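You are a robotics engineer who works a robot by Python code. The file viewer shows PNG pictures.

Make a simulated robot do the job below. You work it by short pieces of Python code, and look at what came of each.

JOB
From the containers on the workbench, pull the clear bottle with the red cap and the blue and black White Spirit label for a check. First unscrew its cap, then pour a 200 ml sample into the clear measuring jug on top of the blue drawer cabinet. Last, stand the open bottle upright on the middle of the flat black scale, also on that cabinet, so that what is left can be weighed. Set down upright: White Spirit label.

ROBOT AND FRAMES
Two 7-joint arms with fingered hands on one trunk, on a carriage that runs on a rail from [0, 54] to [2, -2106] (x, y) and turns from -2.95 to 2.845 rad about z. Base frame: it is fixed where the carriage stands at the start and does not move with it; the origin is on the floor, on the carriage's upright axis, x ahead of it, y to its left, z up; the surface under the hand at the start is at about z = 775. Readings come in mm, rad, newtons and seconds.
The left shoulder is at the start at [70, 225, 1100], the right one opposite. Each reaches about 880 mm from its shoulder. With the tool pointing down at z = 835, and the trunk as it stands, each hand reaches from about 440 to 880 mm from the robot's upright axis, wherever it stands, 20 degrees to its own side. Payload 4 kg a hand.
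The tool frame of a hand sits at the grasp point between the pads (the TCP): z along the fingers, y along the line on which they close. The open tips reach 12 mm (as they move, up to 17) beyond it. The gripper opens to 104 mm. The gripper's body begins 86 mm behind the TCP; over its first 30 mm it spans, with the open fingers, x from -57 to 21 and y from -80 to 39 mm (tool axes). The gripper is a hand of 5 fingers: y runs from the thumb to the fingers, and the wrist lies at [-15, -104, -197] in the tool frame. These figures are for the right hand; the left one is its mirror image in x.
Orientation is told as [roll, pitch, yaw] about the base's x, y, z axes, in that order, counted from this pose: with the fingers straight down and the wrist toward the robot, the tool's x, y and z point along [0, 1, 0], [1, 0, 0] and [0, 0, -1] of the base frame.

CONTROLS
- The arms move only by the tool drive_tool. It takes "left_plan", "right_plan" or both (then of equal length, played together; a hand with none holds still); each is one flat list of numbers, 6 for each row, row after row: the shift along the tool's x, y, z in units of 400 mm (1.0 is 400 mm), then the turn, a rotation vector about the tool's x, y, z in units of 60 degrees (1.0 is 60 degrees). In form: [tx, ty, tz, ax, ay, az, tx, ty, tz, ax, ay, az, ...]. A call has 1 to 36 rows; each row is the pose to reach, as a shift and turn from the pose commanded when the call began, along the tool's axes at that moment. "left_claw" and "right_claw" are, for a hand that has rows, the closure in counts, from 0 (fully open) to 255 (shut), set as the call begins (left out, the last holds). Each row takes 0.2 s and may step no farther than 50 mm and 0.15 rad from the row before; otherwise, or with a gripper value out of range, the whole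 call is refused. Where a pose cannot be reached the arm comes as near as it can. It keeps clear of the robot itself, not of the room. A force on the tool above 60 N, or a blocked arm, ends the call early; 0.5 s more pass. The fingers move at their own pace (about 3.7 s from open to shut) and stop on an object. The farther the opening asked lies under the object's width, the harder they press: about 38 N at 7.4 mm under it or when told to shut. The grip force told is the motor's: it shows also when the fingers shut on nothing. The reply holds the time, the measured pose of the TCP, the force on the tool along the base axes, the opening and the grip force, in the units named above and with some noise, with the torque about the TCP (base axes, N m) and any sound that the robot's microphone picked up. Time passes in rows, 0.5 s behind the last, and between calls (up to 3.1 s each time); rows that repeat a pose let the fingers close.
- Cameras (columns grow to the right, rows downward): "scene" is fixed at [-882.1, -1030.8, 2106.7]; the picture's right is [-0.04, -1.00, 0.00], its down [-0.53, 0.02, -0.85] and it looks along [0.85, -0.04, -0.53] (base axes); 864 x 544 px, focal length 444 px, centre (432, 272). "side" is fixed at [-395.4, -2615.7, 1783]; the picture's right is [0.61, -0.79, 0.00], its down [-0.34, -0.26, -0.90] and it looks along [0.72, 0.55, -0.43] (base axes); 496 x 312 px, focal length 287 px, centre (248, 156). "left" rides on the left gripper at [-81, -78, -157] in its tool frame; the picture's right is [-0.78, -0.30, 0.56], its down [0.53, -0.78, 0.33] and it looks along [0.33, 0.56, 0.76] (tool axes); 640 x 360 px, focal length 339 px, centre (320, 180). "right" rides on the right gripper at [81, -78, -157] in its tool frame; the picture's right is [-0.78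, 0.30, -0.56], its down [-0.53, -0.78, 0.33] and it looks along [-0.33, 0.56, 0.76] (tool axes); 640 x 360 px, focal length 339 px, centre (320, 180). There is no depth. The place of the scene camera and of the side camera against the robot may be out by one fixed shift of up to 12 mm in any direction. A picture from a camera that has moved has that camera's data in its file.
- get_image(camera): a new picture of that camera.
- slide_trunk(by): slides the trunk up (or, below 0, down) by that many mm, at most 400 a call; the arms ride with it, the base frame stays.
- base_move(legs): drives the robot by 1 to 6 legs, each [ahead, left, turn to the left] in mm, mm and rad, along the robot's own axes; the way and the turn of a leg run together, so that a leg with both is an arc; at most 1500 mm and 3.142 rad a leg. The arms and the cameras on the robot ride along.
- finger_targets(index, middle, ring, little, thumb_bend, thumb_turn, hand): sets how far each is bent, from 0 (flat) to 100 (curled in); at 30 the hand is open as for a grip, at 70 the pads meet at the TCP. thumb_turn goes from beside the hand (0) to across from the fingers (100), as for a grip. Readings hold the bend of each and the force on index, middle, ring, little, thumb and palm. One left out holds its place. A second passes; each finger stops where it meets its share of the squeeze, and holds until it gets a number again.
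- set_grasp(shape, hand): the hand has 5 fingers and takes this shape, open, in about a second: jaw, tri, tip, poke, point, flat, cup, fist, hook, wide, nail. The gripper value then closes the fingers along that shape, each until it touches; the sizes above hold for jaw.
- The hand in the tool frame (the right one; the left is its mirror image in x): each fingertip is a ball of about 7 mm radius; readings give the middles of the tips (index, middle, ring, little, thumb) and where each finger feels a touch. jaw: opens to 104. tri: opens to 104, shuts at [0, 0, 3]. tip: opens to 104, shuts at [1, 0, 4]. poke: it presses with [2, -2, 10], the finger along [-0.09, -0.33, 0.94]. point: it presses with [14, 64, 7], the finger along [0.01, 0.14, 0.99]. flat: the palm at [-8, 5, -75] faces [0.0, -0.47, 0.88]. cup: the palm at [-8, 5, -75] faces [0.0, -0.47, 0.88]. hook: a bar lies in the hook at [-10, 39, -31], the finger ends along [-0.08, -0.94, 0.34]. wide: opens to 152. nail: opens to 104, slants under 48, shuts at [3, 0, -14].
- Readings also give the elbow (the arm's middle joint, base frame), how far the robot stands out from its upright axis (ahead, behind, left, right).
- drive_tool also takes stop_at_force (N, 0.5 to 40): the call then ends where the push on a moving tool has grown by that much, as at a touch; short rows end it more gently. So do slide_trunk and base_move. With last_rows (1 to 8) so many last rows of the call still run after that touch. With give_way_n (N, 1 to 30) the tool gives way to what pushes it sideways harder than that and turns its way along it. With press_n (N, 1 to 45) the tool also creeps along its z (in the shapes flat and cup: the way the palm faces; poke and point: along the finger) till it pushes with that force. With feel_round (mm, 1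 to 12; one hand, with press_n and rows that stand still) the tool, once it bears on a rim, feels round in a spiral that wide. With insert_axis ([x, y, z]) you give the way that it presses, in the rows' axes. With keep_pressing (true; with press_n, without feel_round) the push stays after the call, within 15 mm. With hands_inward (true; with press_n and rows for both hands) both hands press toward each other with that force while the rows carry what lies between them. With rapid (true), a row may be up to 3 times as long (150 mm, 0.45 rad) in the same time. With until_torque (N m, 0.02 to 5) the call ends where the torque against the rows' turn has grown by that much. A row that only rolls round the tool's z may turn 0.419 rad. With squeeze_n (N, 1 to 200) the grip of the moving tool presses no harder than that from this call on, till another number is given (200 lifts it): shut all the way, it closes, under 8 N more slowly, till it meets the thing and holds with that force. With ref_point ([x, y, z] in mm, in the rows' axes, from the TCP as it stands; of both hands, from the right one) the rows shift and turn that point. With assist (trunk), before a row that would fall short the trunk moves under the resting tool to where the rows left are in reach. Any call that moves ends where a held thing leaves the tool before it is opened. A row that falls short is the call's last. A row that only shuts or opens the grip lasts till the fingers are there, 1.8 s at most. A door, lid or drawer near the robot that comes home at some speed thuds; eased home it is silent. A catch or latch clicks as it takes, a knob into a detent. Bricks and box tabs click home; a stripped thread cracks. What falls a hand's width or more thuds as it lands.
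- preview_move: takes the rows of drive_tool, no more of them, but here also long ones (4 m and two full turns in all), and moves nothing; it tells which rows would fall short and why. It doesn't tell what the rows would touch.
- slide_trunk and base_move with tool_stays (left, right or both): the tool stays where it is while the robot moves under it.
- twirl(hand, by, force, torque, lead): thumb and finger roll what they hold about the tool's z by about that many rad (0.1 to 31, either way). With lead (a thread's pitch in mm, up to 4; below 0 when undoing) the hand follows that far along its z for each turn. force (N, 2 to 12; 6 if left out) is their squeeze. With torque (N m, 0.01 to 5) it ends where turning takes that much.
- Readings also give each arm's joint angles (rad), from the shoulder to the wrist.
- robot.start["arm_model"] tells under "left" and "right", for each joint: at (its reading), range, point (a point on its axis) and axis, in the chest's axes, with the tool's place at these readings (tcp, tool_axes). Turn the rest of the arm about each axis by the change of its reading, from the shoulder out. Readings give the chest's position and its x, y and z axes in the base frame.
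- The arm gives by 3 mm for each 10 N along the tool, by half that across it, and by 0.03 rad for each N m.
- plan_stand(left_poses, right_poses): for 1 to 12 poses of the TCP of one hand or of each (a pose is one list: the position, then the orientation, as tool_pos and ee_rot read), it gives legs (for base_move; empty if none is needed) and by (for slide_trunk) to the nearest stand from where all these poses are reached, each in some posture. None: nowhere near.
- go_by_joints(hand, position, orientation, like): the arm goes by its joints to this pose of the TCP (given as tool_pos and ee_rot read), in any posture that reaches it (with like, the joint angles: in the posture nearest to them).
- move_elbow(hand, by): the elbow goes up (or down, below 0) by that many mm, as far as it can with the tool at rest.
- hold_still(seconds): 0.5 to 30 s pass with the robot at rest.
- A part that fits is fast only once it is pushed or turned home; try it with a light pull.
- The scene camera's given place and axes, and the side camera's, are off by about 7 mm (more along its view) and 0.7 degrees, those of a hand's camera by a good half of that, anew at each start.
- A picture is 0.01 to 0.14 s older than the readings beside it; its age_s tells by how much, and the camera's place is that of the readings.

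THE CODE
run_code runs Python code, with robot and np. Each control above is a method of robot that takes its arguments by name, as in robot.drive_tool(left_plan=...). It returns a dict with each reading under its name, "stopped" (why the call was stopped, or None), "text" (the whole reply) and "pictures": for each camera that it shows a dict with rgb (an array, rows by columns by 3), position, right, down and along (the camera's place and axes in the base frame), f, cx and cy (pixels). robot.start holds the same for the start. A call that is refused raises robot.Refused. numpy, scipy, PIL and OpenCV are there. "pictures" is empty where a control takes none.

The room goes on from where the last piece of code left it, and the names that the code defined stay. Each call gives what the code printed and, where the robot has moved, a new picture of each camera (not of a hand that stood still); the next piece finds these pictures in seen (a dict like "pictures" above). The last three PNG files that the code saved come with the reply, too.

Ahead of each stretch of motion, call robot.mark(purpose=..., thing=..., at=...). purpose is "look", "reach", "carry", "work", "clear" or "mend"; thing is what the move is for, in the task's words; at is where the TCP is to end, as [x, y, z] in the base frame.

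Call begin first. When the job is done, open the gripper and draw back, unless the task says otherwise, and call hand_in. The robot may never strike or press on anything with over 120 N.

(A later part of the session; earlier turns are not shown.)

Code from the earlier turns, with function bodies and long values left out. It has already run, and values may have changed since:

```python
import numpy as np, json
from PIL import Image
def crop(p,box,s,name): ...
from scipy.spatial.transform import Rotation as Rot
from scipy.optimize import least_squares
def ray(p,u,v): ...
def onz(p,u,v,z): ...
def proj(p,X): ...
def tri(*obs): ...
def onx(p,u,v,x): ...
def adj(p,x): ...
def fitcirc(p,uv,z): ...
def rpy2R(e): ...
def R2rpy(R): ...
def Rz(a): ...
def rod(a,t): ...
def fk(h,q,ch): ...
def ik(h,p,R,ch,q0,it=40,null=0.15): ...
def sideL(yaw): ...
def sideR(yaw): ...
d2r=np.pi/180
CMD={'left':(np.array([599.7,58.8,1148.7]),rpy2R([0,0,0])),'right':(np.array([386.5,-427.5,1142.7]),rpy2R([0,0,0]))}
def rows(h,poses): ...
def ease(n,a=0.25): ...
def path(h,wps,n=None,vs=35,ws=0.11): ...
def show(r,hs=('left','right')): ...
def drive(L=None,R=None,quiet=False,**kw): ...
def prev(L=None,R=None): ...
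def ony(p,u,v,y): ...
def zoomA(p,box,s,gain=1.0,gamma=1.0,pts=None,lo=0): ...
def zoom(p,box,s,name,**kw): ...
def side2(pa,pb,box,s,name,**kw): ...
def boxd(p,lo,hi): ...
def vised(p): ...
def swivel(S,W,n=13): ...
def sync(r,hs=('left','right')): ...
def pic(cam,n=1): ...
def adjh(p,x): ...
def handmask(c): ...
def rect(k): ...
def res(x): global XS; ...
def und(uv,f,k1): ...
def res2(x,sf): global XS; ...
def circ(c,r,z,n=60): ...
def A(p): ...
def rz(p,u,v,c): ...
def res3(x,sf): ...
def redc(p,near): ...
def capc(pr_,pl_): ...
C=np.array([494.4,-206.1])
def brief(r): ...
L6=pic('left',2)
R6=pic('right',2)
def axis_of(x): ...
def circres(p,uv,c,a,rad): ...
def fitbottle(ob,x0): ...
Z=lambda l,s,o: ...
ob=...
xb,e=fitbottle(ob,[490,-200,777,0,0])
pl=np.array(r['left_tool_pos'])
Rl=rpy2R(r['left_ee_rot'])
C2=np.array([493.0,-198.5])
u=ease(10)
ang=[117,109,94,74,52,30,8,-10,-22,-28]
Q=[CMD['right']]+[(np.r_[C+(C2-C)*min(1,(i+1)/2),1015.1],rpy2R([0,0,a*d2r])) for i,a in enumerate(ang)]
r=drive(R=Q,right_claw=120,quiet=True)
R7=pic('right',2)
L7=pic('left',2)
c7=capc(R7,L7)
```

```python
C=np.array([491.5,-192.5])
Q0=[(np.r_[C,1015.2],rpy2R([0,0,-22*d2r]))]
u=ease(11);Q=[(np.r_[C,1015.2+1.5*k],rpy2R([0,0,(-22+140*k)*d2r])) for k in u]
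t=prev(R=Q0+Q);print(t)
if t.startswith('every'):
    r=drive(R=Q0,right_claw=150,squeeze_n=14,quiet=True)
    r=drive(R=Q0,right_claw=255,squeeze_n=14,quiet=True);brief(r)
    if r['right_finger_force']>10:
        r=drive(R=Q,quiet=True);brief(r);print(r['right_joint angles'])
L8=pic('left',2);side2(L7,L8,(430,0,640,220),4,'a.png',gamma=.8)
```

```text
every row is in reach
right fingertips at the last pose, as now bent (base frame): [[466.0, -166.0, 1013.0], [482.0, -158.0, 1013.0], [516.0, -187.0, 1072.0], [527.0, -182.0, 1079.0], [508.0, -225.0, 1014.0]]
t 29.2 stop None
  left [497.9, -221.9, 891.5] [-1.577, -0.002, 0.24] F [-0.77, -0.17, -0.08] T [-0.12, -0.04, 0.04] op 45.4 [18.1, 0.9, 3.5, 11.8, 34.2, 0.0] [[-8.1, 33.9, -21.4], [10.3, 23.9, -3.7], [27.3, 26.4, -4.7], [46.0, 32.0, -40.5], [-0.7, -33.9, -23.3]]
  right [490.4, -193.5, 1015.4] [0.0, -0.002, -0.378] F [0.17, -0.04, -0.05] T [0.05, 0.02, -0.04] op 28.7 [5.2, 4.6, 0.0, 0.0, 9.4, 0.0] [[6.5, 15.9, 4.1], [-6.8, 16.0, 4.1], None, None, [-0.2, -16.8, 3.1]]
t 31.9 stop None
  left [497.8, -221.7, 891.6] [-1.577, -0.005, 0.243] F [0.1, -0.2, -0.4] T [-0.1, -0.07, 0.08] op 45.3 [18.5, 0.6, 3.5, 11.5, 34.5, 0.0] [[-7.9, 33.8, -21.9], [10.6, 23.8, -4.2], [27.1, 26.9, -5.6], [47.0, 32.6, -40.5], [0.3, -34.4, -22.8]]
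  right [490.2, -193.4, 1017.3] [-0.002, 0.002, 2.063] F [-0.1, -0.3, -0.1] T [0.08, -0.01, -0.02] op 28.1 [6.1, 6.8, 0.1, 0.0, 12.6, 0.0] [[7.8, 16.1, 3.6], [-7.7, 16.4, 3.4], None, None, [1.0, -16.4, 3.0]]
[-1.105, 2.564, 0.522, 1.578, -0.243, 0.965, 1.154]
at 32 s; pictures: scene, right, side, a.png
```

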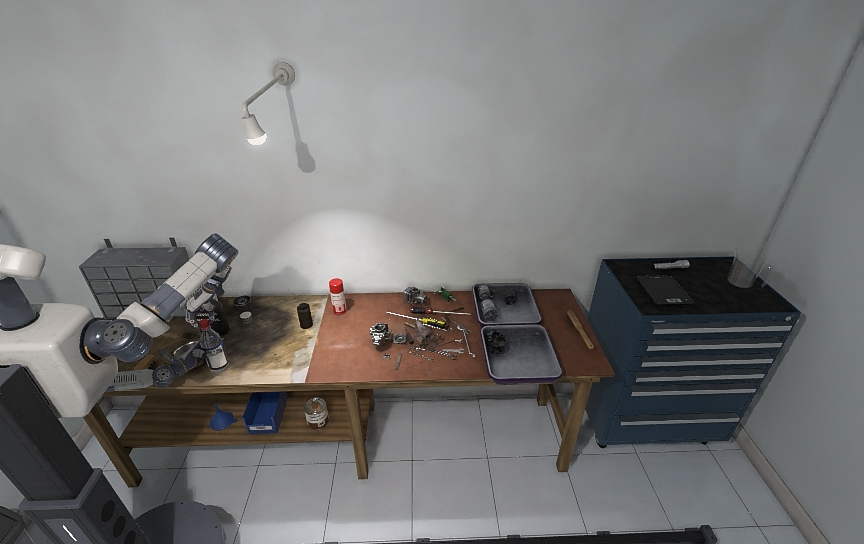

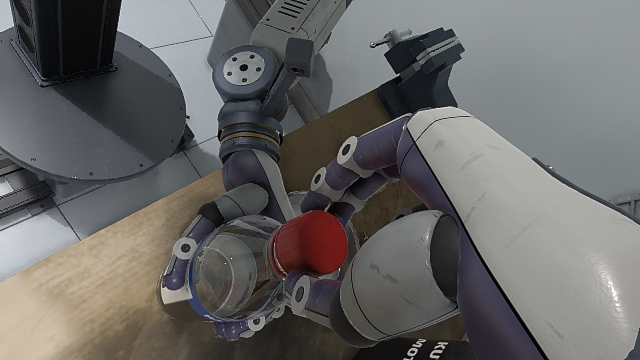

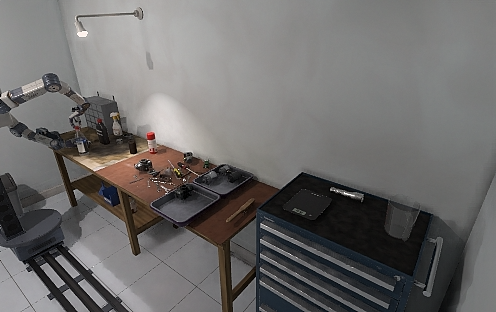

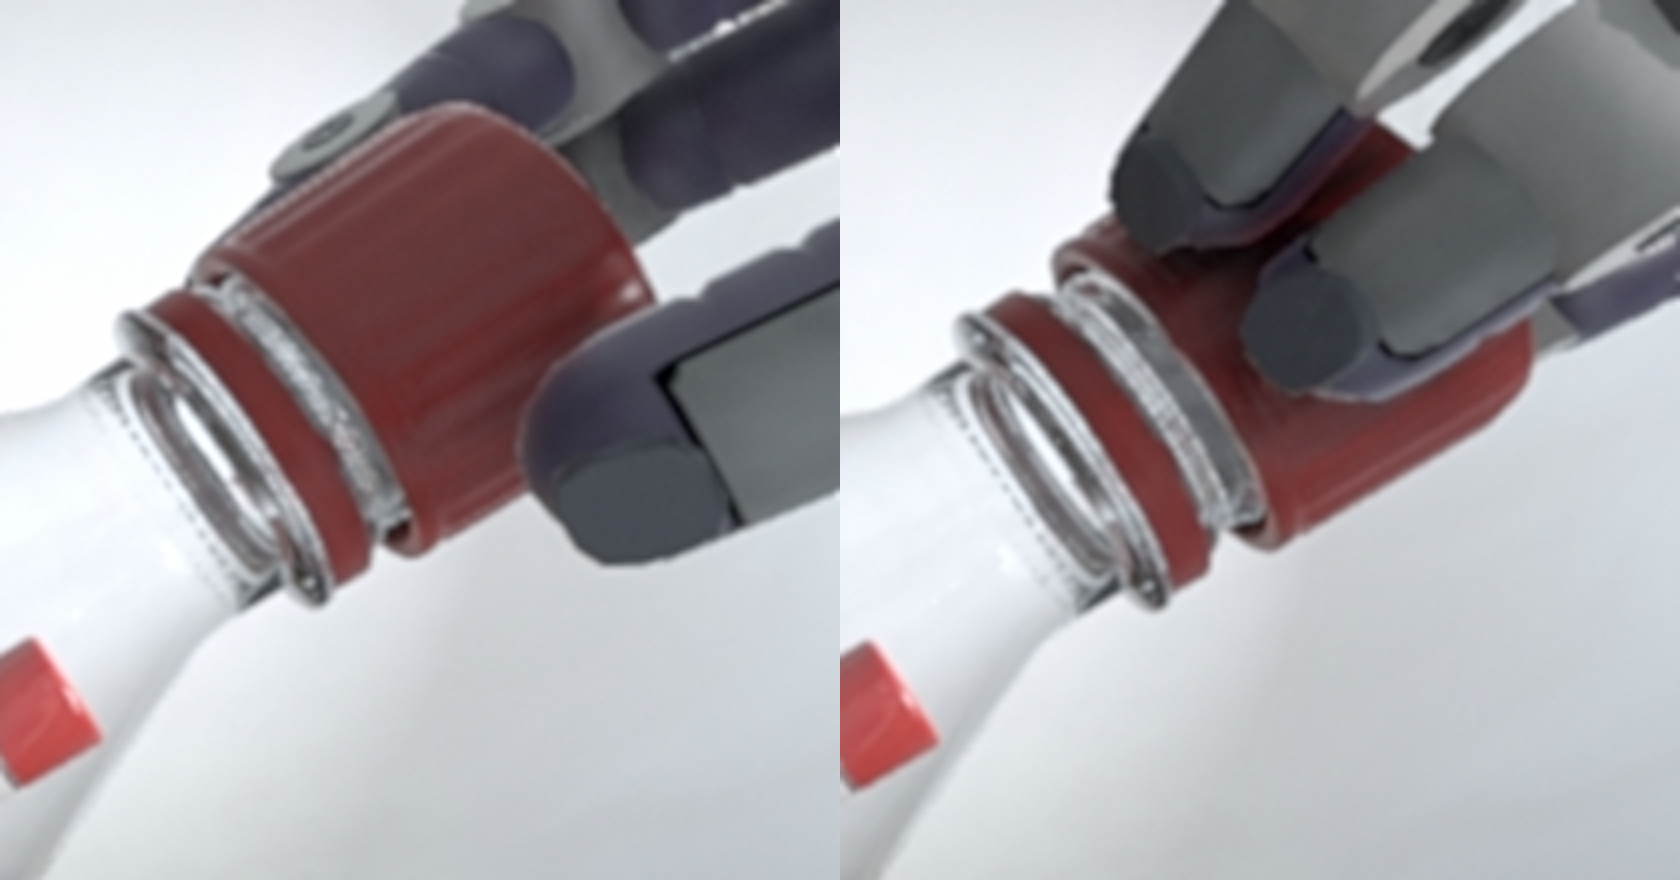

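```python
p,R=CMD['right']
Q=[(p+[0,0,dz],R) for dz in(2,4.5,8,13,18,23)]
print(prev(R=Q))
r=drive(R=Q,stop_at_force=3,quiet=True);brief(r)
L9=pic('left',2);side2(L8,L9,(430,0,640,220),4,'a.png',gamma=.8)
```

```text
every row is in reach
right fingertips at the last pose, as now bent (base frame): [[474.0, -178.0, 1036.0], [488.0, -171.0, 1037.0], [514.0, -185.0, 1106.0], [526.0, -181.0, 1110.0], [501.0, -212.0, 1037.0]]
t 33.0 stop stopped in row 3 (right hand): the force on the tool changed by as much as was asked; the commanded pose now lies on the row's line, as far along as the tool got
  left [498.2, -221.8, 891.3] [-1.579, -0.003, 0.245] F [-0.9, 0.3, 0.6] T [-0.14, -0.06, 0.05] op 45.5 [18.6, 0.5, 3.5, 11.6, 34.5, 0.0] [[-7.6, 34.0, -22.0], [9.7, 25.2, -3.7], [27.0, 25.8, -4.9], [46.6, 32.8, -40.8], [-0.1, -33.9, -22.6]]
  right [491.5, -192.5, 1016.2] [-0.002, 0.002, 2.061] F [0.9, -0.8, -2.8] T [-0.03, -0.02, -0.03] op 28.0 [5.7, 6.5, 0.1, 0.1, 12.8, 0.1] [[7.6, 15.0, 3.9], [-6.8, 15.5, 4.3], None, None, [-0.1, -17.3, 2.7]]
  ! stopped in row 3 (right hand): the force on the tool changed by as much as was asked; the commanded pose now lies on the row's line, as far along as the tool got
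at 33 s; pictures: scene, side, a.png
```

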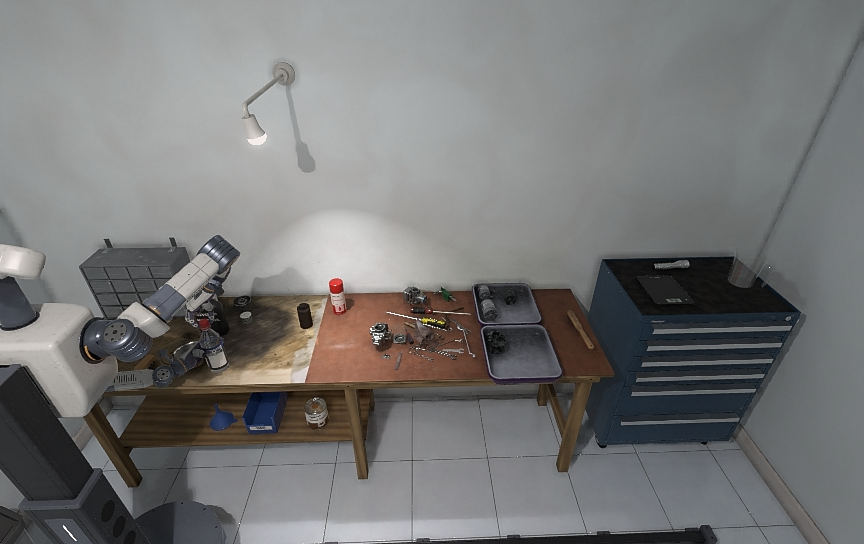

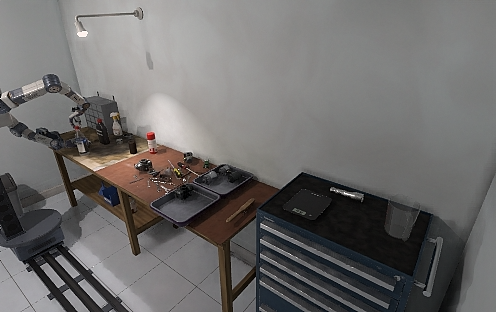

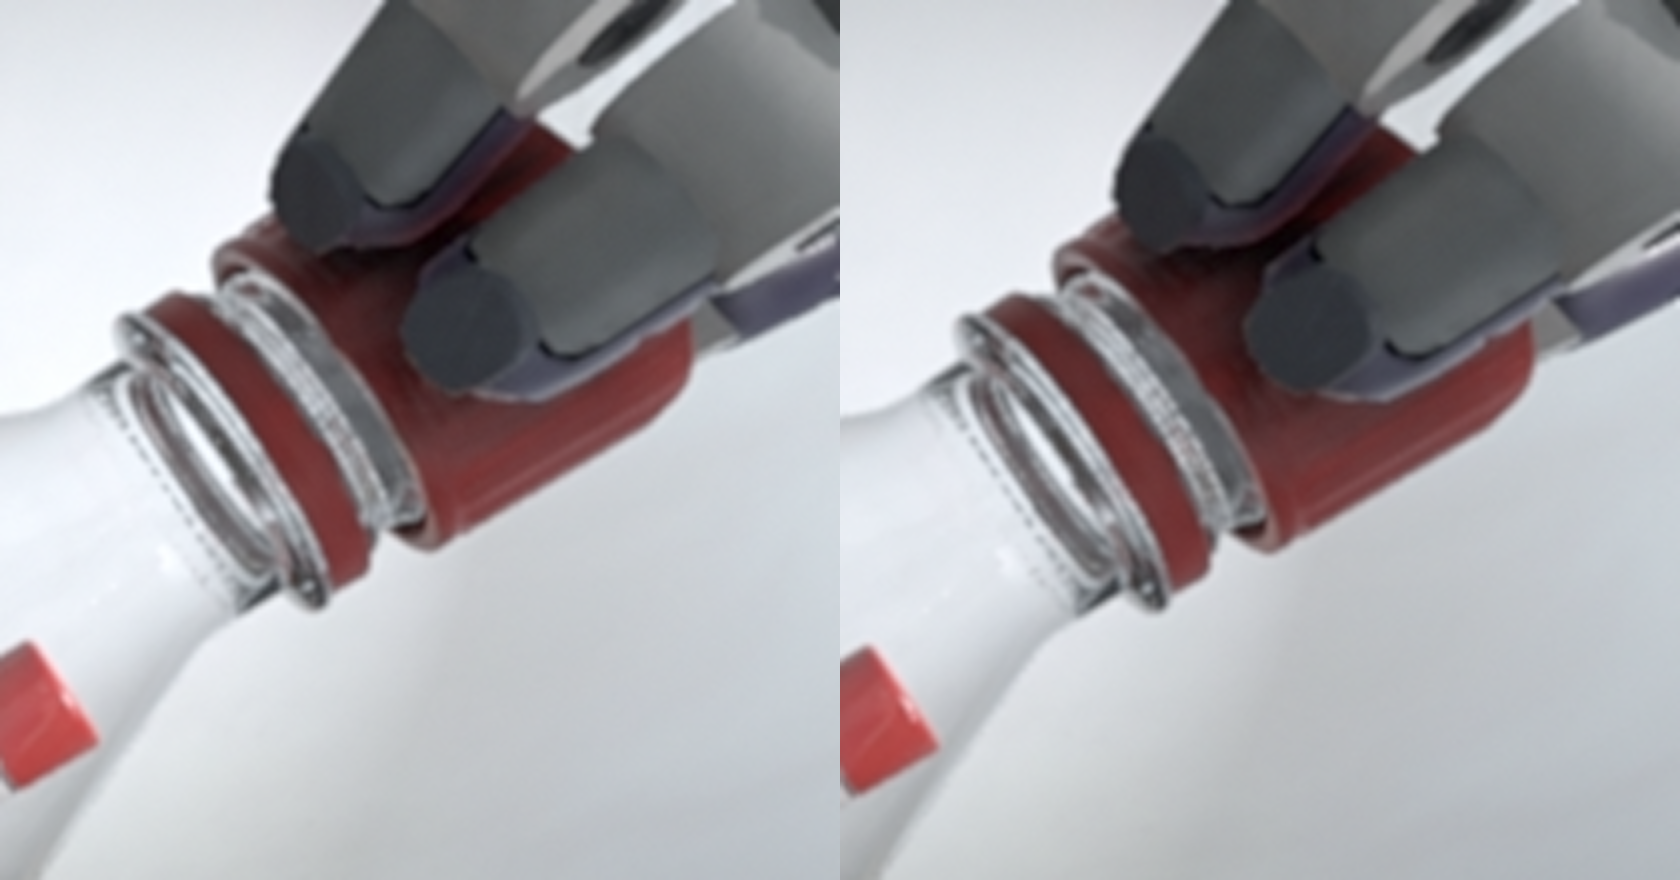

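```python
CMD['right']=(np.r_[C,1017.5],rpy2R([0,0,118*d2r]))
def stroke(z0,a_end=118):
    u=ease(9);Q=[(np.r_[C,z0],CMD['right'][1])]*1
    Q=[CMD['right']]+[(np.r_[C,z0],rpy2R([0,0,(118-140*k)*d2r])) for k in u]
    r=drive(R=Q,right_claw=142,quiet=True);brief(r)
    if r['stopped']:return r
    r=drive(R=[CMD['right']],right_claw=255,squeeze_n=14,quiet=True);brief(r)
    if r['right_finger_force']<8 or r['stopped']:return r
    u=ease(10);Q=[(np.r_[C,z0+1.5*k],rpy2R([0,0,(-22+140*k)*d2r])) for k in u]
    Q.append((np.r_[C,z0+3.8],Q[-1][1]))
    r=drive(R=Q,quiet=True);brief(r);return r
r=stroke(1016.8)
L10=pic('left',2);side2(L9,L10,(430,0,640,220),4,'a.png',gamma=.8)
```

```text
t 36.3 stop None
  left [499.2, -221.6, 892.2] [-1.579, -0.005, 0.243] F [1.2, 0.5, -0.4] T [-0.03, -0.06, 0.0] op 45.5 [17.8, 0.4, 5.9, 10.7, 32.8, 0.0] [[-7.5, 34.0, -22.4], [10.3, 23.8, -3.9], [27.6, 26.9, -4.8], [48.1, 31.9, -42.4], [0.5, -32.5, -23.3]]
  right [489.2, -193.5, 1016.6] [0.006, 0.002, -0.384] F [0.3, 0.0, 0.5] T [0.03, -0.01, 0.01] op 46.6 [0.0, 0.0, 0.0, 0.0, 0.1, 0.0] None
t 37.8 stop None
  left [499.1, -221.4, 892.1] [-1.581, -0.006, 0.243] F [-0.11, -0.03, 0.2] T [-0.09, -0.05, 0.05] op 45.0 [18.4, 0.4, 5.9, 10.1, 33.2, 0.1] [[-7.7, 33.8, -21.9], [11.1, 24.0, -3.7], [27.1, 25.7, -4.9], [47.1, 32.7, -40.9], [-0.2, -33.9, -23.6]]
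  right [489.6, -193.2, 1016.2] [0.005, 0.002, -0.383] F [0.34, 0.02, 0.01] T [-0.01, -0.02, -0.04] op 28.0 [6.4, 6.7, 0.0, 0.1, 13.0, 0.1] [[7.5, 16.1, 4.1], [-6.0, 16.2, 4.5], None, None, [0.0, -16.4, 3.6]]
t 40.6 stop None
  left [499.0, -221.4, 892.0] [-1.581, -0.006, 0.243] F [0.1, -0.6, 0.5] T [-0.14, -0.03, -0.02] op 45.1 [19.3, 0.4, 5.8, 9.2, 33.4, 0.1] [[-7.9, 33.7, -21.5], [10.4, 24.2, -4.3], [27.5, 26.2, -4.9], [47.0, 32.3, -41.1], [-0.4, -32.6, -22.7]]
  right [491.9, -191.4, 1020.1] [-0.004, -0.001, 2.064] F [1.3, 0.1, 1.0] T [-0.02, -0.02, 0.01] op 26.1 [7.0, 6.0, 0.0, 0.0, 12.8, 0.0] [[7.3, 15.6, 4.3], [-6.9, 17.0, 4.1], None, None, [-0.1, -17.4, 2.7]]
at 41 s; pictures: scene, right, side, a.png
```

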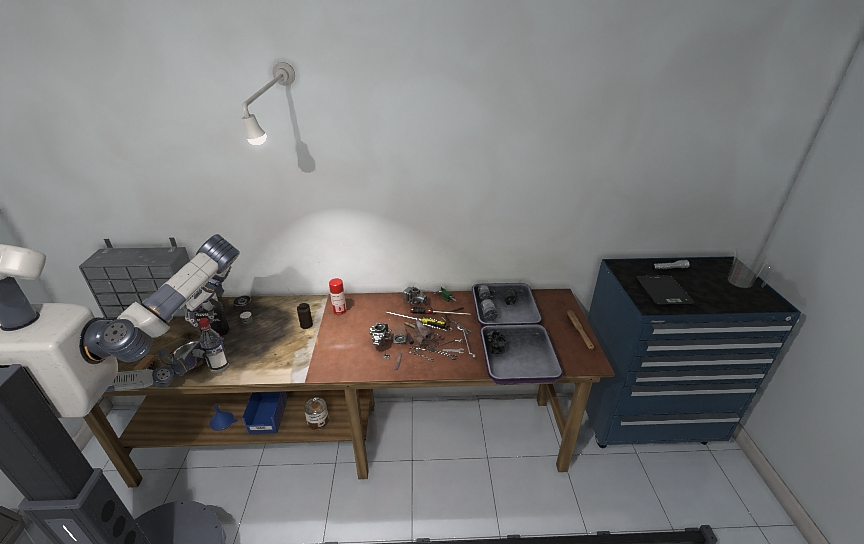

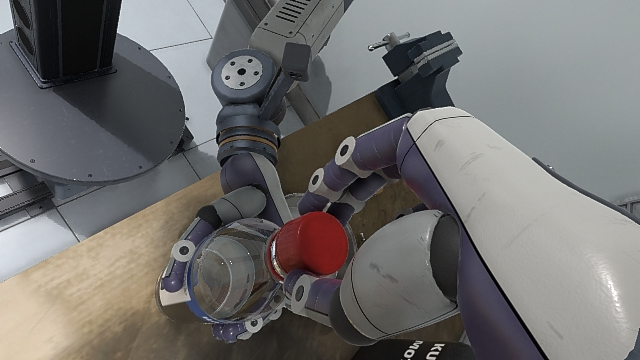

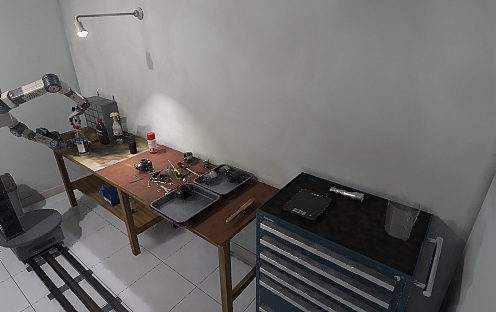

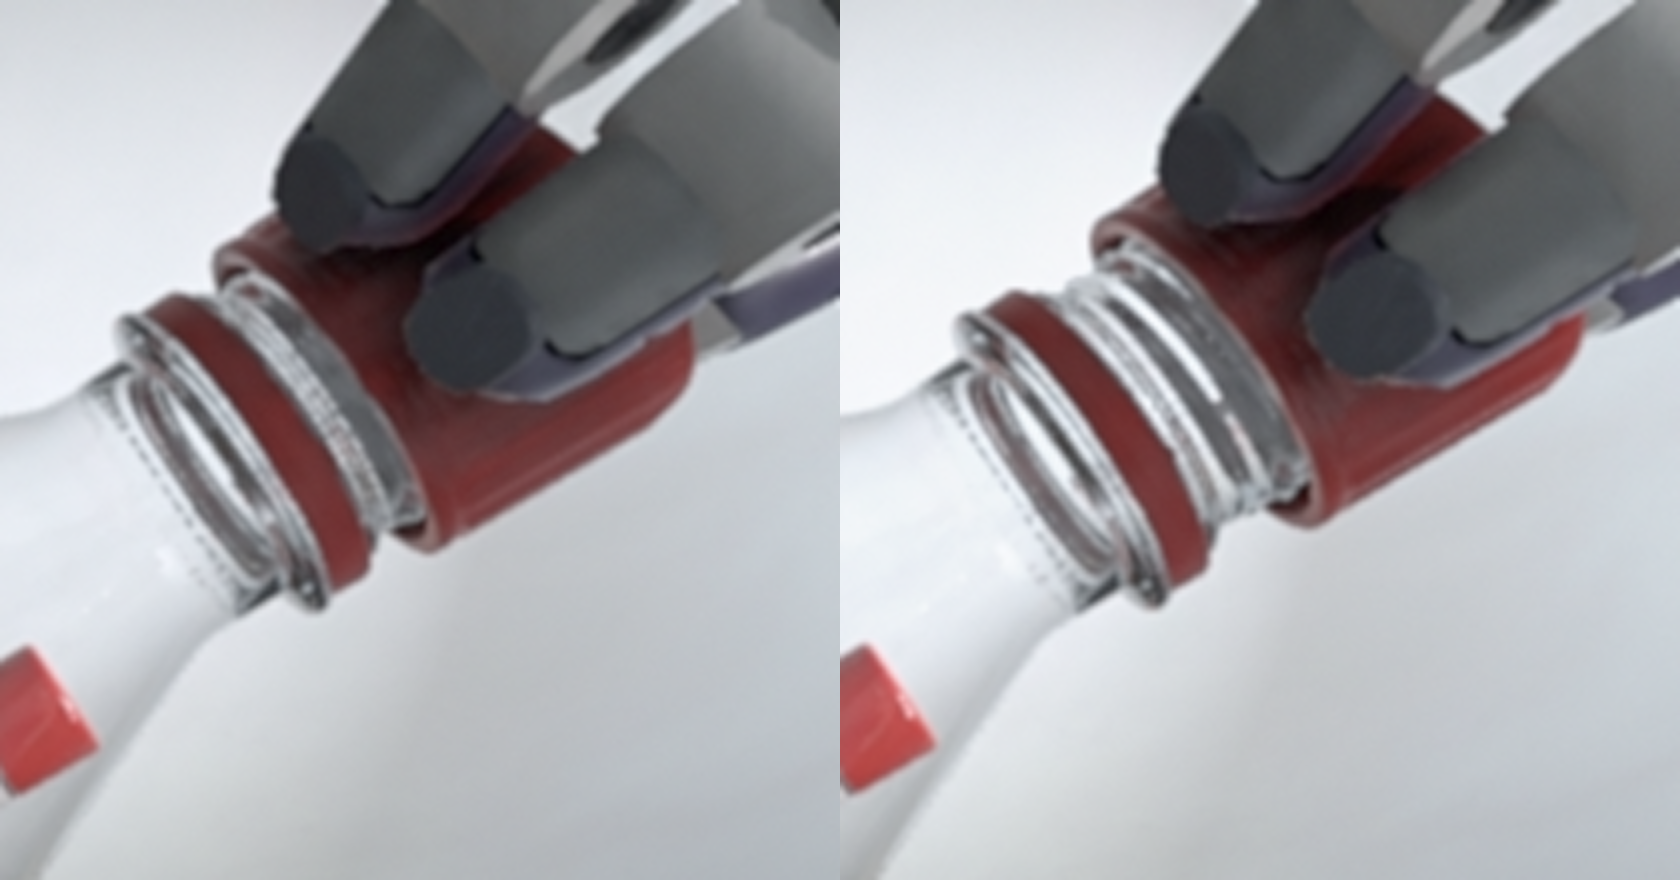

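```python
p,R=CMD['right']
for tgt,yw in(((560,-380),30),((480,-400),20),((450,-440),0),((450,-420),40),((520,-400),60),((600,-380),0)):
    Rt=rpy2R([0,0,yw*d2r]);Rm=rpy2R([0,0,(yw+15)*d2r])
    Q=path('right',[(p+[0,0,30],R),(p+[-5,-60,42],rpy2R([0,0,100*d2r])),([tgt[0]-10,tgt[1]+15,980],Rm),([*tgt,800],Rt)])
    print(tgt,yw,len(Q),prev(R=Q).split('\n')[0])
```

```text
(560, -380) 30 24 right hand would fall short: row 19, 20, 21, 22, 23, 24 (row 19: joint 1 at its end (1 is at the shoulder); short by 30.0 mm and 0.035 rad; another posture of the arm reaches the last pose; with assist the robot looks for a place from which the rows are in reach)
(480, -400) 20 26 right hand would fall short: row 22, 23, 24, 25, 26 (row 22: joint 1 at its end (1 is at the shoulder); short by 31.0 mm and 0.035 rad; another posture of the arm reaches the last pose; with assist the robot looks for a place from which the rows are in reach)
(450, -440) 0 30 right hand would fall short: row 26, 27, 28, 29, 30 (row 26: joint 1 at its end (1 is at the shoulder); short by 9.0 mm and 0.017 rad; another posture of the arm reaches the last pose; with assist the robot looks for a place from which the rows are in reach)
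(450, -420) 40 22 right hand would fall short: row 18, 19, 20, 21, 22 (row 18: joint 1 at its end (1 is at the shoulder); short by 7.0 mm and 0.0 rad; another posture of the arm reaches the last pose; with assist the robot looks for a place from which the rows are in reach)
(520, -400) 60 18 right hand would fall short: row 13, 14, 15, 16, 17, 18 (row 13: joint 1 at its end (1 is at the shoulder); short by 18.0 mm and 0.035 rad; another posture of the arm reaches the last pose; with assist the robot looks for a place from which the rows are in reach)
(600, -380) 0 30 right hand would fall short: row 24, 25, 26, 27, 28, 29, 30 (row 24: joint 1 at its end (1 is at the shoulder); short by 20.0 mm and 0.035 rad; another posture of the arm reaches the last pose; with assist the robot looks for a place from which the rows are in reach)
at 41 s; pictures: scene, side
```

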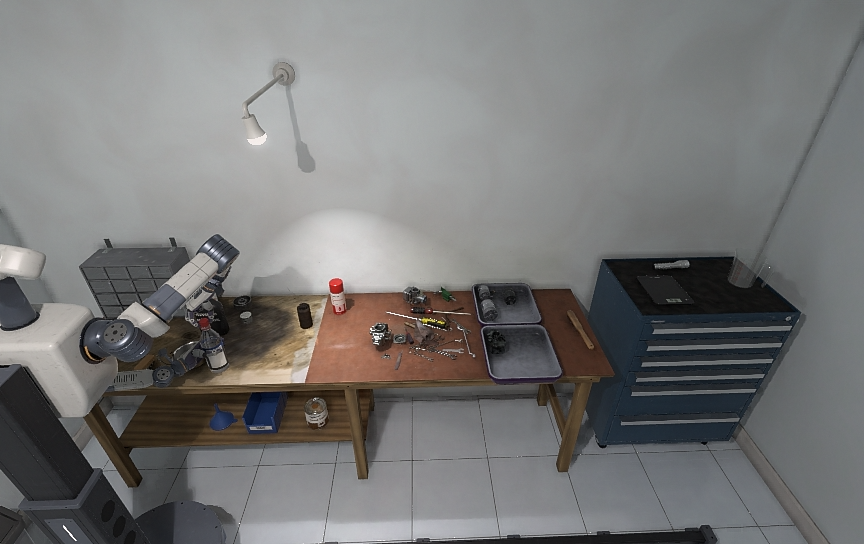

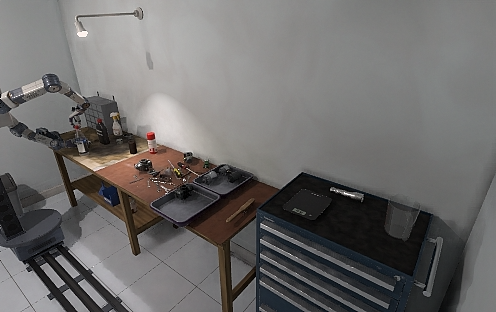

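```python
ch=[0,0,1300,0];q0=np.array(r['right_joint angles']);print(q0)
def follow(h,q,Q,ch):
    o=[]
    for p_,R_ in Q:
        q,e,er,P,mg=ik(h,p_,R_,ch,q,12);o.append((q,e,P,mg))
    return o
for Apos,ya in(((480,-330,1060),80),((470,-430,1050),50),((470,-500,1040),30)):
    QA=path('right',[(p+[0,0,30],R),(Apos,rpy2R([0,0,ya*d2r]))]);qa,e,P,mg=follow('right',q0,QA,ch)[-1];print('A',Apos,qa.round(2),round(e,1),P[3].round())
    for Bpos,yb in(((560,-400,850),30),((500,-470,850),20),((560,-500,850),0)):
        qb,e,er,P,mg=ik('right',np.array(Bpos,float),rpy2R([0,0,yb*d2r]),ch,[0.8,0.8,1.2,1.3,0.5,-1,0.8],60)
        T=[fk('right',qa+(qb-qa)*k,ch) for k in np.linspace(0,1,7)]
        print('   B',Bpos,qb.round(2),round(e,1),P[3].round(),[tuple(int(v) for v in t[0]) for t in T[1:-1]],max(round(float(np.degrees(np.arccos(min(1,-t[1][2,2]))))) for t in T))
```

```text
[-1.105  2.546  0.545  1.583 -0.267  0.974  1.175]
A (480, -330, 1060) [-0.74  2.16  0.26  1.73 -0.36  0.82  1.55] 0.0 [ 215. -505. 1429.]
   B (560, -400, 850) [ 0.26  0.5   0.13  1.37  0.88 -1.24 -0.78] 0.0 [ 167. -390. 1018.] [(583, -410, 1127), (617, -545, 1168), (589, -661, 1126), (552, -682, 1012), (544, -582, 895)] 55
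   B (500, -470, 850) [ 0.07  0.54  0.34  1.48  0.9  -1.23 -0.73] 0.0 [ 109. -405. 1014.] [(581, -394, 1126), (619, -521, 1173), (589, -644, 1145), (537, -688, 1041), (503, -622, 920)] 55
   B (560, -500, 850) [ 0.26  0.47  0.32  1.33  0.61 -1.14 -0.43] 0.0 [ 164. -385. 1015.] [(586, -408, 1136), (622, -545, 1196), (593, -677, 1175), (550, -730, 1068), (537, -665, 934)] 59
A (470, -430, 1050) [-0.42  2.02 -0.13  1.74 -0.39  0.61  1.8 ] 0.0 [ 148. -532. 1425.]
   B (560, -400, 850) [ 0.26  0.5   0.13  1.37  0.88 -1.24 -0.78] 0.0 [ 167. -390. 1018.] [(563, -477, 1091), (602, -563, 1112), (594, -635, 1071), (571, -636, 981), (558, -550, 890)] 46
   B (500, -470, 850) [ 0.07  0.54  0.34  1.48  0.9  -1.23 -0.73] 0.0 [ 109. -405. 1014.] [(563, -463, 1092), (603, -545, 1119), (590, -625, 1089), (552, -648, 1006), (518, -590, 910)] 47
   B (560, -500, 850) [ 0.26  0.47  0.32  1.33  0.61 -1.14 -0.43] 0.0 [ 164. -385. 1015.] [(567, -475, 1102), (610, -565, 1141), (602, -654, 1121), (575, -687, 1036), (557, -633, 927)] 51
A (470, -500, 1040) [-0.33  2.04 -0.34  1.69 -0.25  0.46  1.87] 0.0 [ 136. -532. 1433.]
   B (560, -400, 850) [ 0.26  0.5   0.13  1.37  0.88 -1.24 -0.78] 0.0 [ 167. -390. 1018.] [(551, -536, 1063), (585, -597, 1069), (582, -639, 1030), (566, -623, 955), (557, -537, 882)] 39
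   B (500, -470, 850) [ 0.07  0.54  0.34  1.48  0.9  -1.23 -0.73] 0.0 [ 109. -405. 1014.] [(552, -523, 1063), (587, -579, 1076), (578, -630, 1047), (548, -635, 978), (518, -577, 900)] 39
   B (560, -500, 850) [ 0.26  0.47  0.32  1.33  0.61 -1.14 -0.43] 0.0 [ 164. -385. 1015.] [(557, -533, 1074), (598, -597, 1099), (596, -658, 1080), (575, -674, 1009), (560, -620, 919)] 44
at 41 s; pictures: none, as the robot has not moved
```

```python
for tgt,yw in(((470,-490),0),((460,-520),10),((480,-520),0),((450,-500),25),((470,-470),-10)):
    Rt=rpy2R([0,0,yw*d2r])
    Q=path('right',[(p+[0,0,28],R),(p+[-8,-70,36],rpy2R([0,0,95*d2r])),([tgt[0],tgt[1]+8,1020],rpy2R([0,0,(yw+5)*d2r])),([*tgt,800],Rt)],ws=.135)
    W=np.array([tgt[0],tgt[1]+8,1020])+Rt@[-15,-104,-197]
    print(tgt,yw,len(Q),np.linalg.norm(W-[70,-565,1300]).round(),prev(R=Q+[(np.array([680,-350,830.]),Rt)]).split('\n')[0])
```

```text
(470, -490) 0 29 315.0 right hand would fall short: row 25, 26, 27, 28, 29, 30 (row 25: joint 1 at its end (1 is at the shoulder); short by 8.0 mm and 0.0 rad; another posture of the arm reaches the last pose; with assist the robot looks for a place from which the rows are in reach)
(460, -520) 10 28 302.0 right hand would fall short: row 24, 25, 26, 27, 28, 29 (row 24: joint 1 at its end (1 is at the shoulder); short by 18.0 mm and 0.0 rad; another posture of the arm reaches the last pose; with assist the robot looks for a place from which the rows are in reach)
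(480, -520) 0 29 319.0 right hand would fall short: row 25, 26, 27, 28, 29, 30 (row 25: joint 1 at its end (1 is at the shoulder); short by 18.0 mm and 0.0 rad; another posture of the arm reaches the last pose; with assist the robot looks for a place from which the rows are in reach)
(450, -500) 25 25 304.0 right hand would fall short: row 21, 22, 23, 24, 25, 26 (row 21: joint 1 at its end (1 is at the shoulder); short by 7.0 mm and 0.0 rad; another posture of the arm reaches the last pose; with assist the robot looks for a place from which the rows are in reach)
(470, -470) -10 31 324.0 right hand would fall short: row 27, 28, 29, 30, 31, 32 (row 27: joint 1 at its end (1 is at the shoulder); short by 15.0 mm and 0.0 rad; another posture of the arm reaches the last pose; with assist the robot looks for a place from which the rows are in reach)
at 41 s; pictures: scene, side
```

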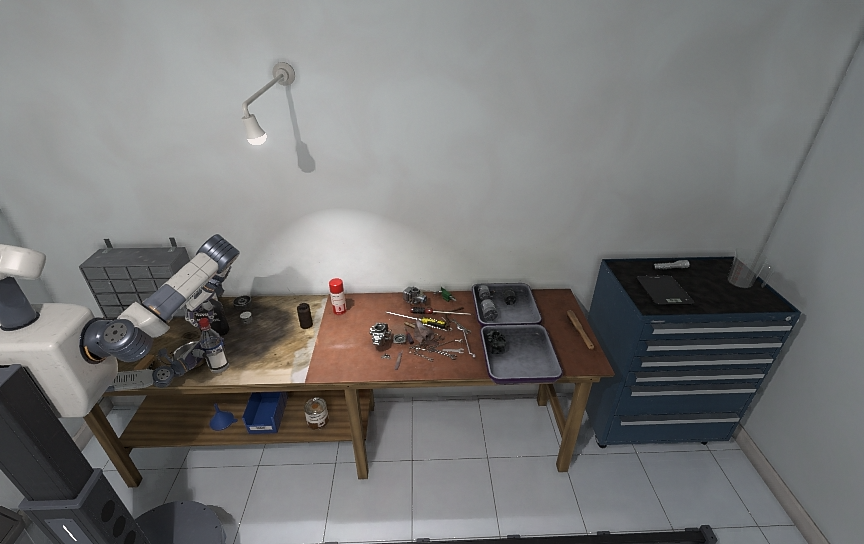

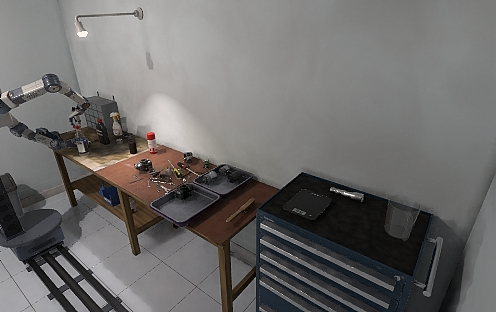

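```python
for tgt,yw in(((470,-490),0),((465,-480),10),((460,-480),0)):
    Rt=rpy2R([0,0,yw*d2r])
    def f(x):
        q=np.r_[x[0],np.pi/2,x[1:6]];pp,RR,P,_=fk('right',q,ch)
        return np.r_[(pp-[*tgt,x[6]])/300,Rot.from_matrix(Rt@RR.T).as_rotvec()]
    s=least_squares(f,[-.3,0,1.9,1.3,-.7,.3,1020],x_scale=[1]*6+[300]);print(tgt,yw,s.x,s.cost)
    Q=path('right',[(p+[0,0,28],R),(p+[-8,-60,34],rpy2R([0,0,92*d2r])),([*tgt,s.x[6]],Rt)],ws=.135)
    o=follow('right',q0,Q,ch);print(len(Q),[k[0][4:].round(2) for k in o[::3]],o[-1][0],o[-1][2][3],prev(R=Q).split('\n')[0])
```

```text
(470, -490) 0 [ -0.395  -0.095   1.822   1.081  -0.499   0.546 945.286] 8.97308107792096e-16
22 [array([-0.3 ,  0.99,  1.21]), array([-0.33,  0.98,  1.32]), array([-0.33,  0.8 ,  1.5 ]), array([-0.35,  0.59,  1.7 ]), array([-0.32,  0.35,  1.87]), array([-0.15,  0.1 ,  1.92]), array([ 0.09, -0.09,  1.86]), array([ 0.27, -0.15,  1.73])] [-0.676  2.007 -0.186  1.822  0.268 -0.152  1.734] [ 173.071 -534.747 1397.209] every row is in reach
(465, -480) 10 [ -0.401  -0.101   1.797   1.333  -0.441   0.17  940.827] 4.0602338883202455e-15
20 [array([-0.3 ,  0.99,  1.21]), array([-0.33,  0.97,  1.33]), array([-0.33,  0.78,  1.52]), array([-0.35,  0.57,  1.72]), array([-0.31,  0.32,  1.86]), array([-0.15,  0.09,  1.88]), array([ 0.03, -0.02,  1.81])] [-0.685  1.989 -0.183  1.797  0.066 -0.03   1.778] [ 170.442 -537.207 1391.949] every row is in reach
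(460, -480) 0 [ -0.419  -0.12    1.853   0.969  -0.474   0.658 931.809] 1.4834759502943813e-15
22 [array([-0.3 ,  0.99,  1.21]), array([-0.33,  0.98,  1.32]), array([-0.33,  0.8 ,  1.5 ]), array([-0.35,  0.59,  1.71]), array([-0.32,  0.34,  1.86]), array([-0.14,  0.07,  1.91]), array([ 0.09, -0.13,  1.83]), array([ 0.26, -0.2 ,  1.7 ])] [-0.698  1.955 -0.158  1.853  0.26  -0.205  1.696] [ 165.169 -541.387 1382.819] every row is in reach
at 41 s; pictures: scene, side
```

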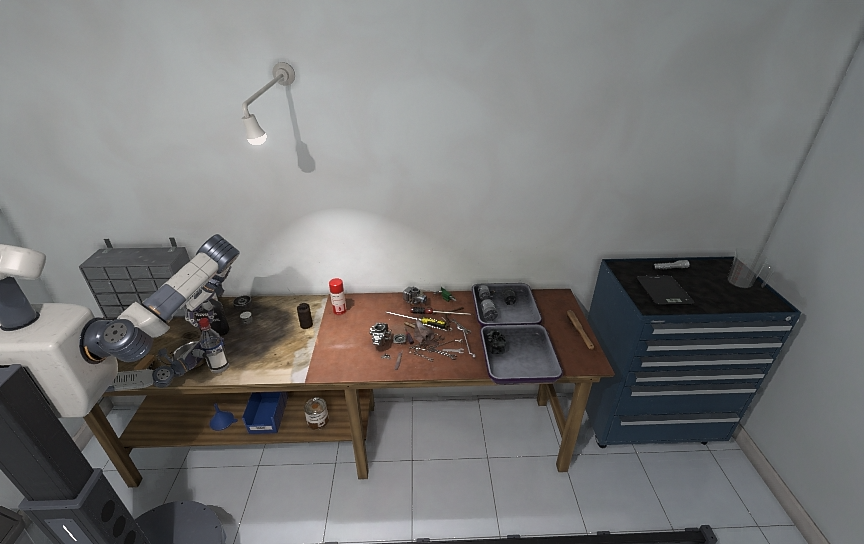

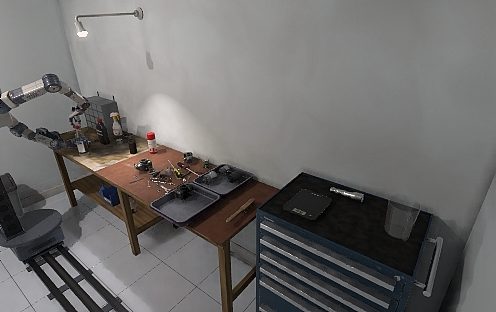

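```python
tgt=(488,-490);Rt=rpy2R([0,0,0])
s=least_squares(f,[-.3,0,1.9,1.3,-.7,.3,1020],x_scale=[1]*6+[300]);print(s.x)
robot.mark(purpose='carry',thing='red cap',at=[488.,-490.,790.])
Q=path('right',[(p+[0,0,32],R),(p+[-3,-60,38],rpy2R([0,0,90*d2r])),([*tgt,s.x[6]],Rt)],ws=.135)
t=prev(R=Q);print(t)
if t.startswith('every'):r=drive(R=Q)
L11=pic('left',3)
```

```text
[ -0.329  -0.03    1.822   1.198  -0.614   0.446 985.124]
every row is in reach
right fingertips at the last pose, as now bent (base frame): [[507.0, -481.0, 981.0], [508.0, -498.0, 981.0], [484.0, -515.0, 1050.0], [483.0, -527.0, 1056.0], [466.0, -490.0, 982.0]]
t 45.5 stopped: None
   right_tool_pos: [487.0, -489.4, 985.1]
   right_ee_rot: [0.001, -0.002, 0.006]
   right_ft_force: [-0.1, 0.2, -0.5]
   right_torque: [0.01, 0.01, 0.03]
   right_opening: 25.6
   right_finger_force: 13.9
   right_shape: tri
   right_bend: [60.0, 60.0, 100.0, 100.0, 60.0, 100.0]
   right_finger forces: [7.0, 6.9, 0.1, 0.0, 13.3, 0.0]
   right_fingertips: [[8.7, 19.9, 4.5], [-8.7, 19.6, 3.1], [-25.5, -4.1, -65.1], [-36.9, -4.1, -71.5], [1.5, -22.8, 3.6]]
   right_touch: [[6.7, 15.9, 4.1], [-6.4, 15.7, 4.1], -, -, [1.1, -16.0, 3.3]]
   right_joint angles: [-0.607, 2.147, -0.257, 1.822, 0.113, -0.079, 2.009]
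   right_elbow: [190.5, -511.3, 1437.9]
   right joints allow a turn about the tool's z of: [2.793, -1.745]
   robot x, y, heading: [0.5, 2.4, 0.001]
   stands out: [552.0, 228.0, 285.0, 2326.0]
   chest position: [-0.1, -0.4, 1300.7]
   stops so far: 1
at 46 s; pictures: scene, right, side
```

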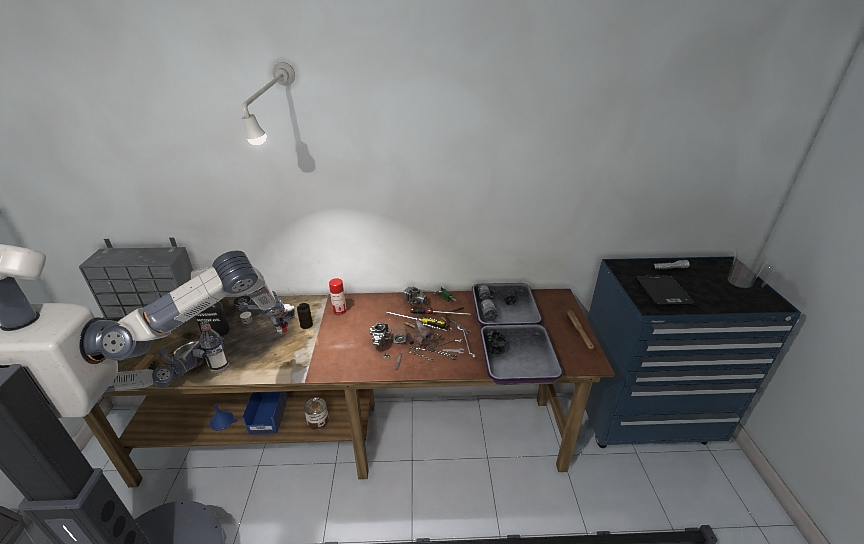

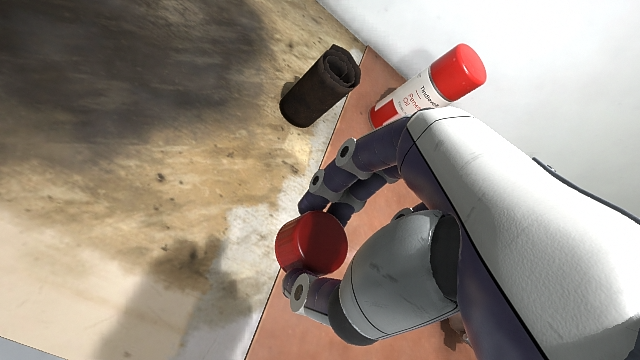

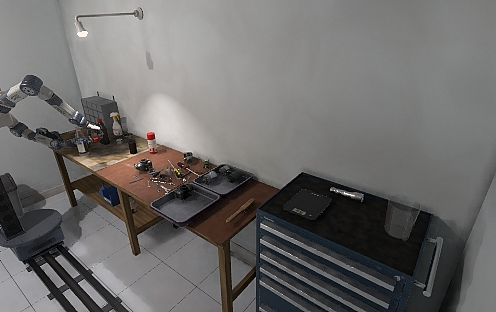

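```python
r=robot.move_elbow(hand='right',by=-250);show(r,('right',))
Q=path('right',[([488,-490,799],Rt)]);print(len(Q),prev(R=Q))
zoom(L11,(200,0,640,360),3,'a.png',gamma=.9)
```

```text
t 47.7 stopped: None
   right_tool_pos: [487.6, -491.3, 985.8]
   right_ee_rot: [0.001, 0.0, 0.007]
   right_ft_force: [-1.1, 0.2, -0.7]
   right_torque: [-0.01, 0.02, 0.0]
   right_opening: 26.1
   right_finger_force: 13.9
   right_shape: tri
   right_bend: [60.0, 60.0, 100.0, 100.0, 59.0, 100.0]
   right_finger forces: [6.7, 7.3, 0.0, 0.1, 13.0, 0.0]
   right_fingertips: [[7.7, 18.7, 4.1], [-8.7, 19.6, 3.1], [-25.5, -4.1, -65.1], [-36.9, -4.1, -71.5], [-1.1, -22.2, 2.7]]
   right_touch: [[7.0, 14.9, 3.7], [-6.9, 15.8, 4.2], -, -, [-0.7, -17.6, 3.4]]
   right_joint angles: [-0.298, 1.602, -0.093, 1.819, 1.216, -0.572, 0.45]
   right_elbow: [91.1, -566.2, 1304.1]
   right hand out of reach, approached as far as the arm can: row 1
   robot x, y, heading: [0.5, 2.4, 0.001]
   stands out: [552.0, 228.0, 285.0, 2326.0]
   chest position: [-0.9, -0.3, 1300.6]
   stops so far: 1
8 every row is in reach
right fingertips at the last pose, as now bent (base frame): [[507.0, -481.0, 795.0], [508.0, -498.0, 795.0], [484.0, -515.0, 864.0], [483.0, -527.0, 870.0], [466.0, -491.0, 796.0]]
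at 48 s; pictures: scene, side, a.png
```

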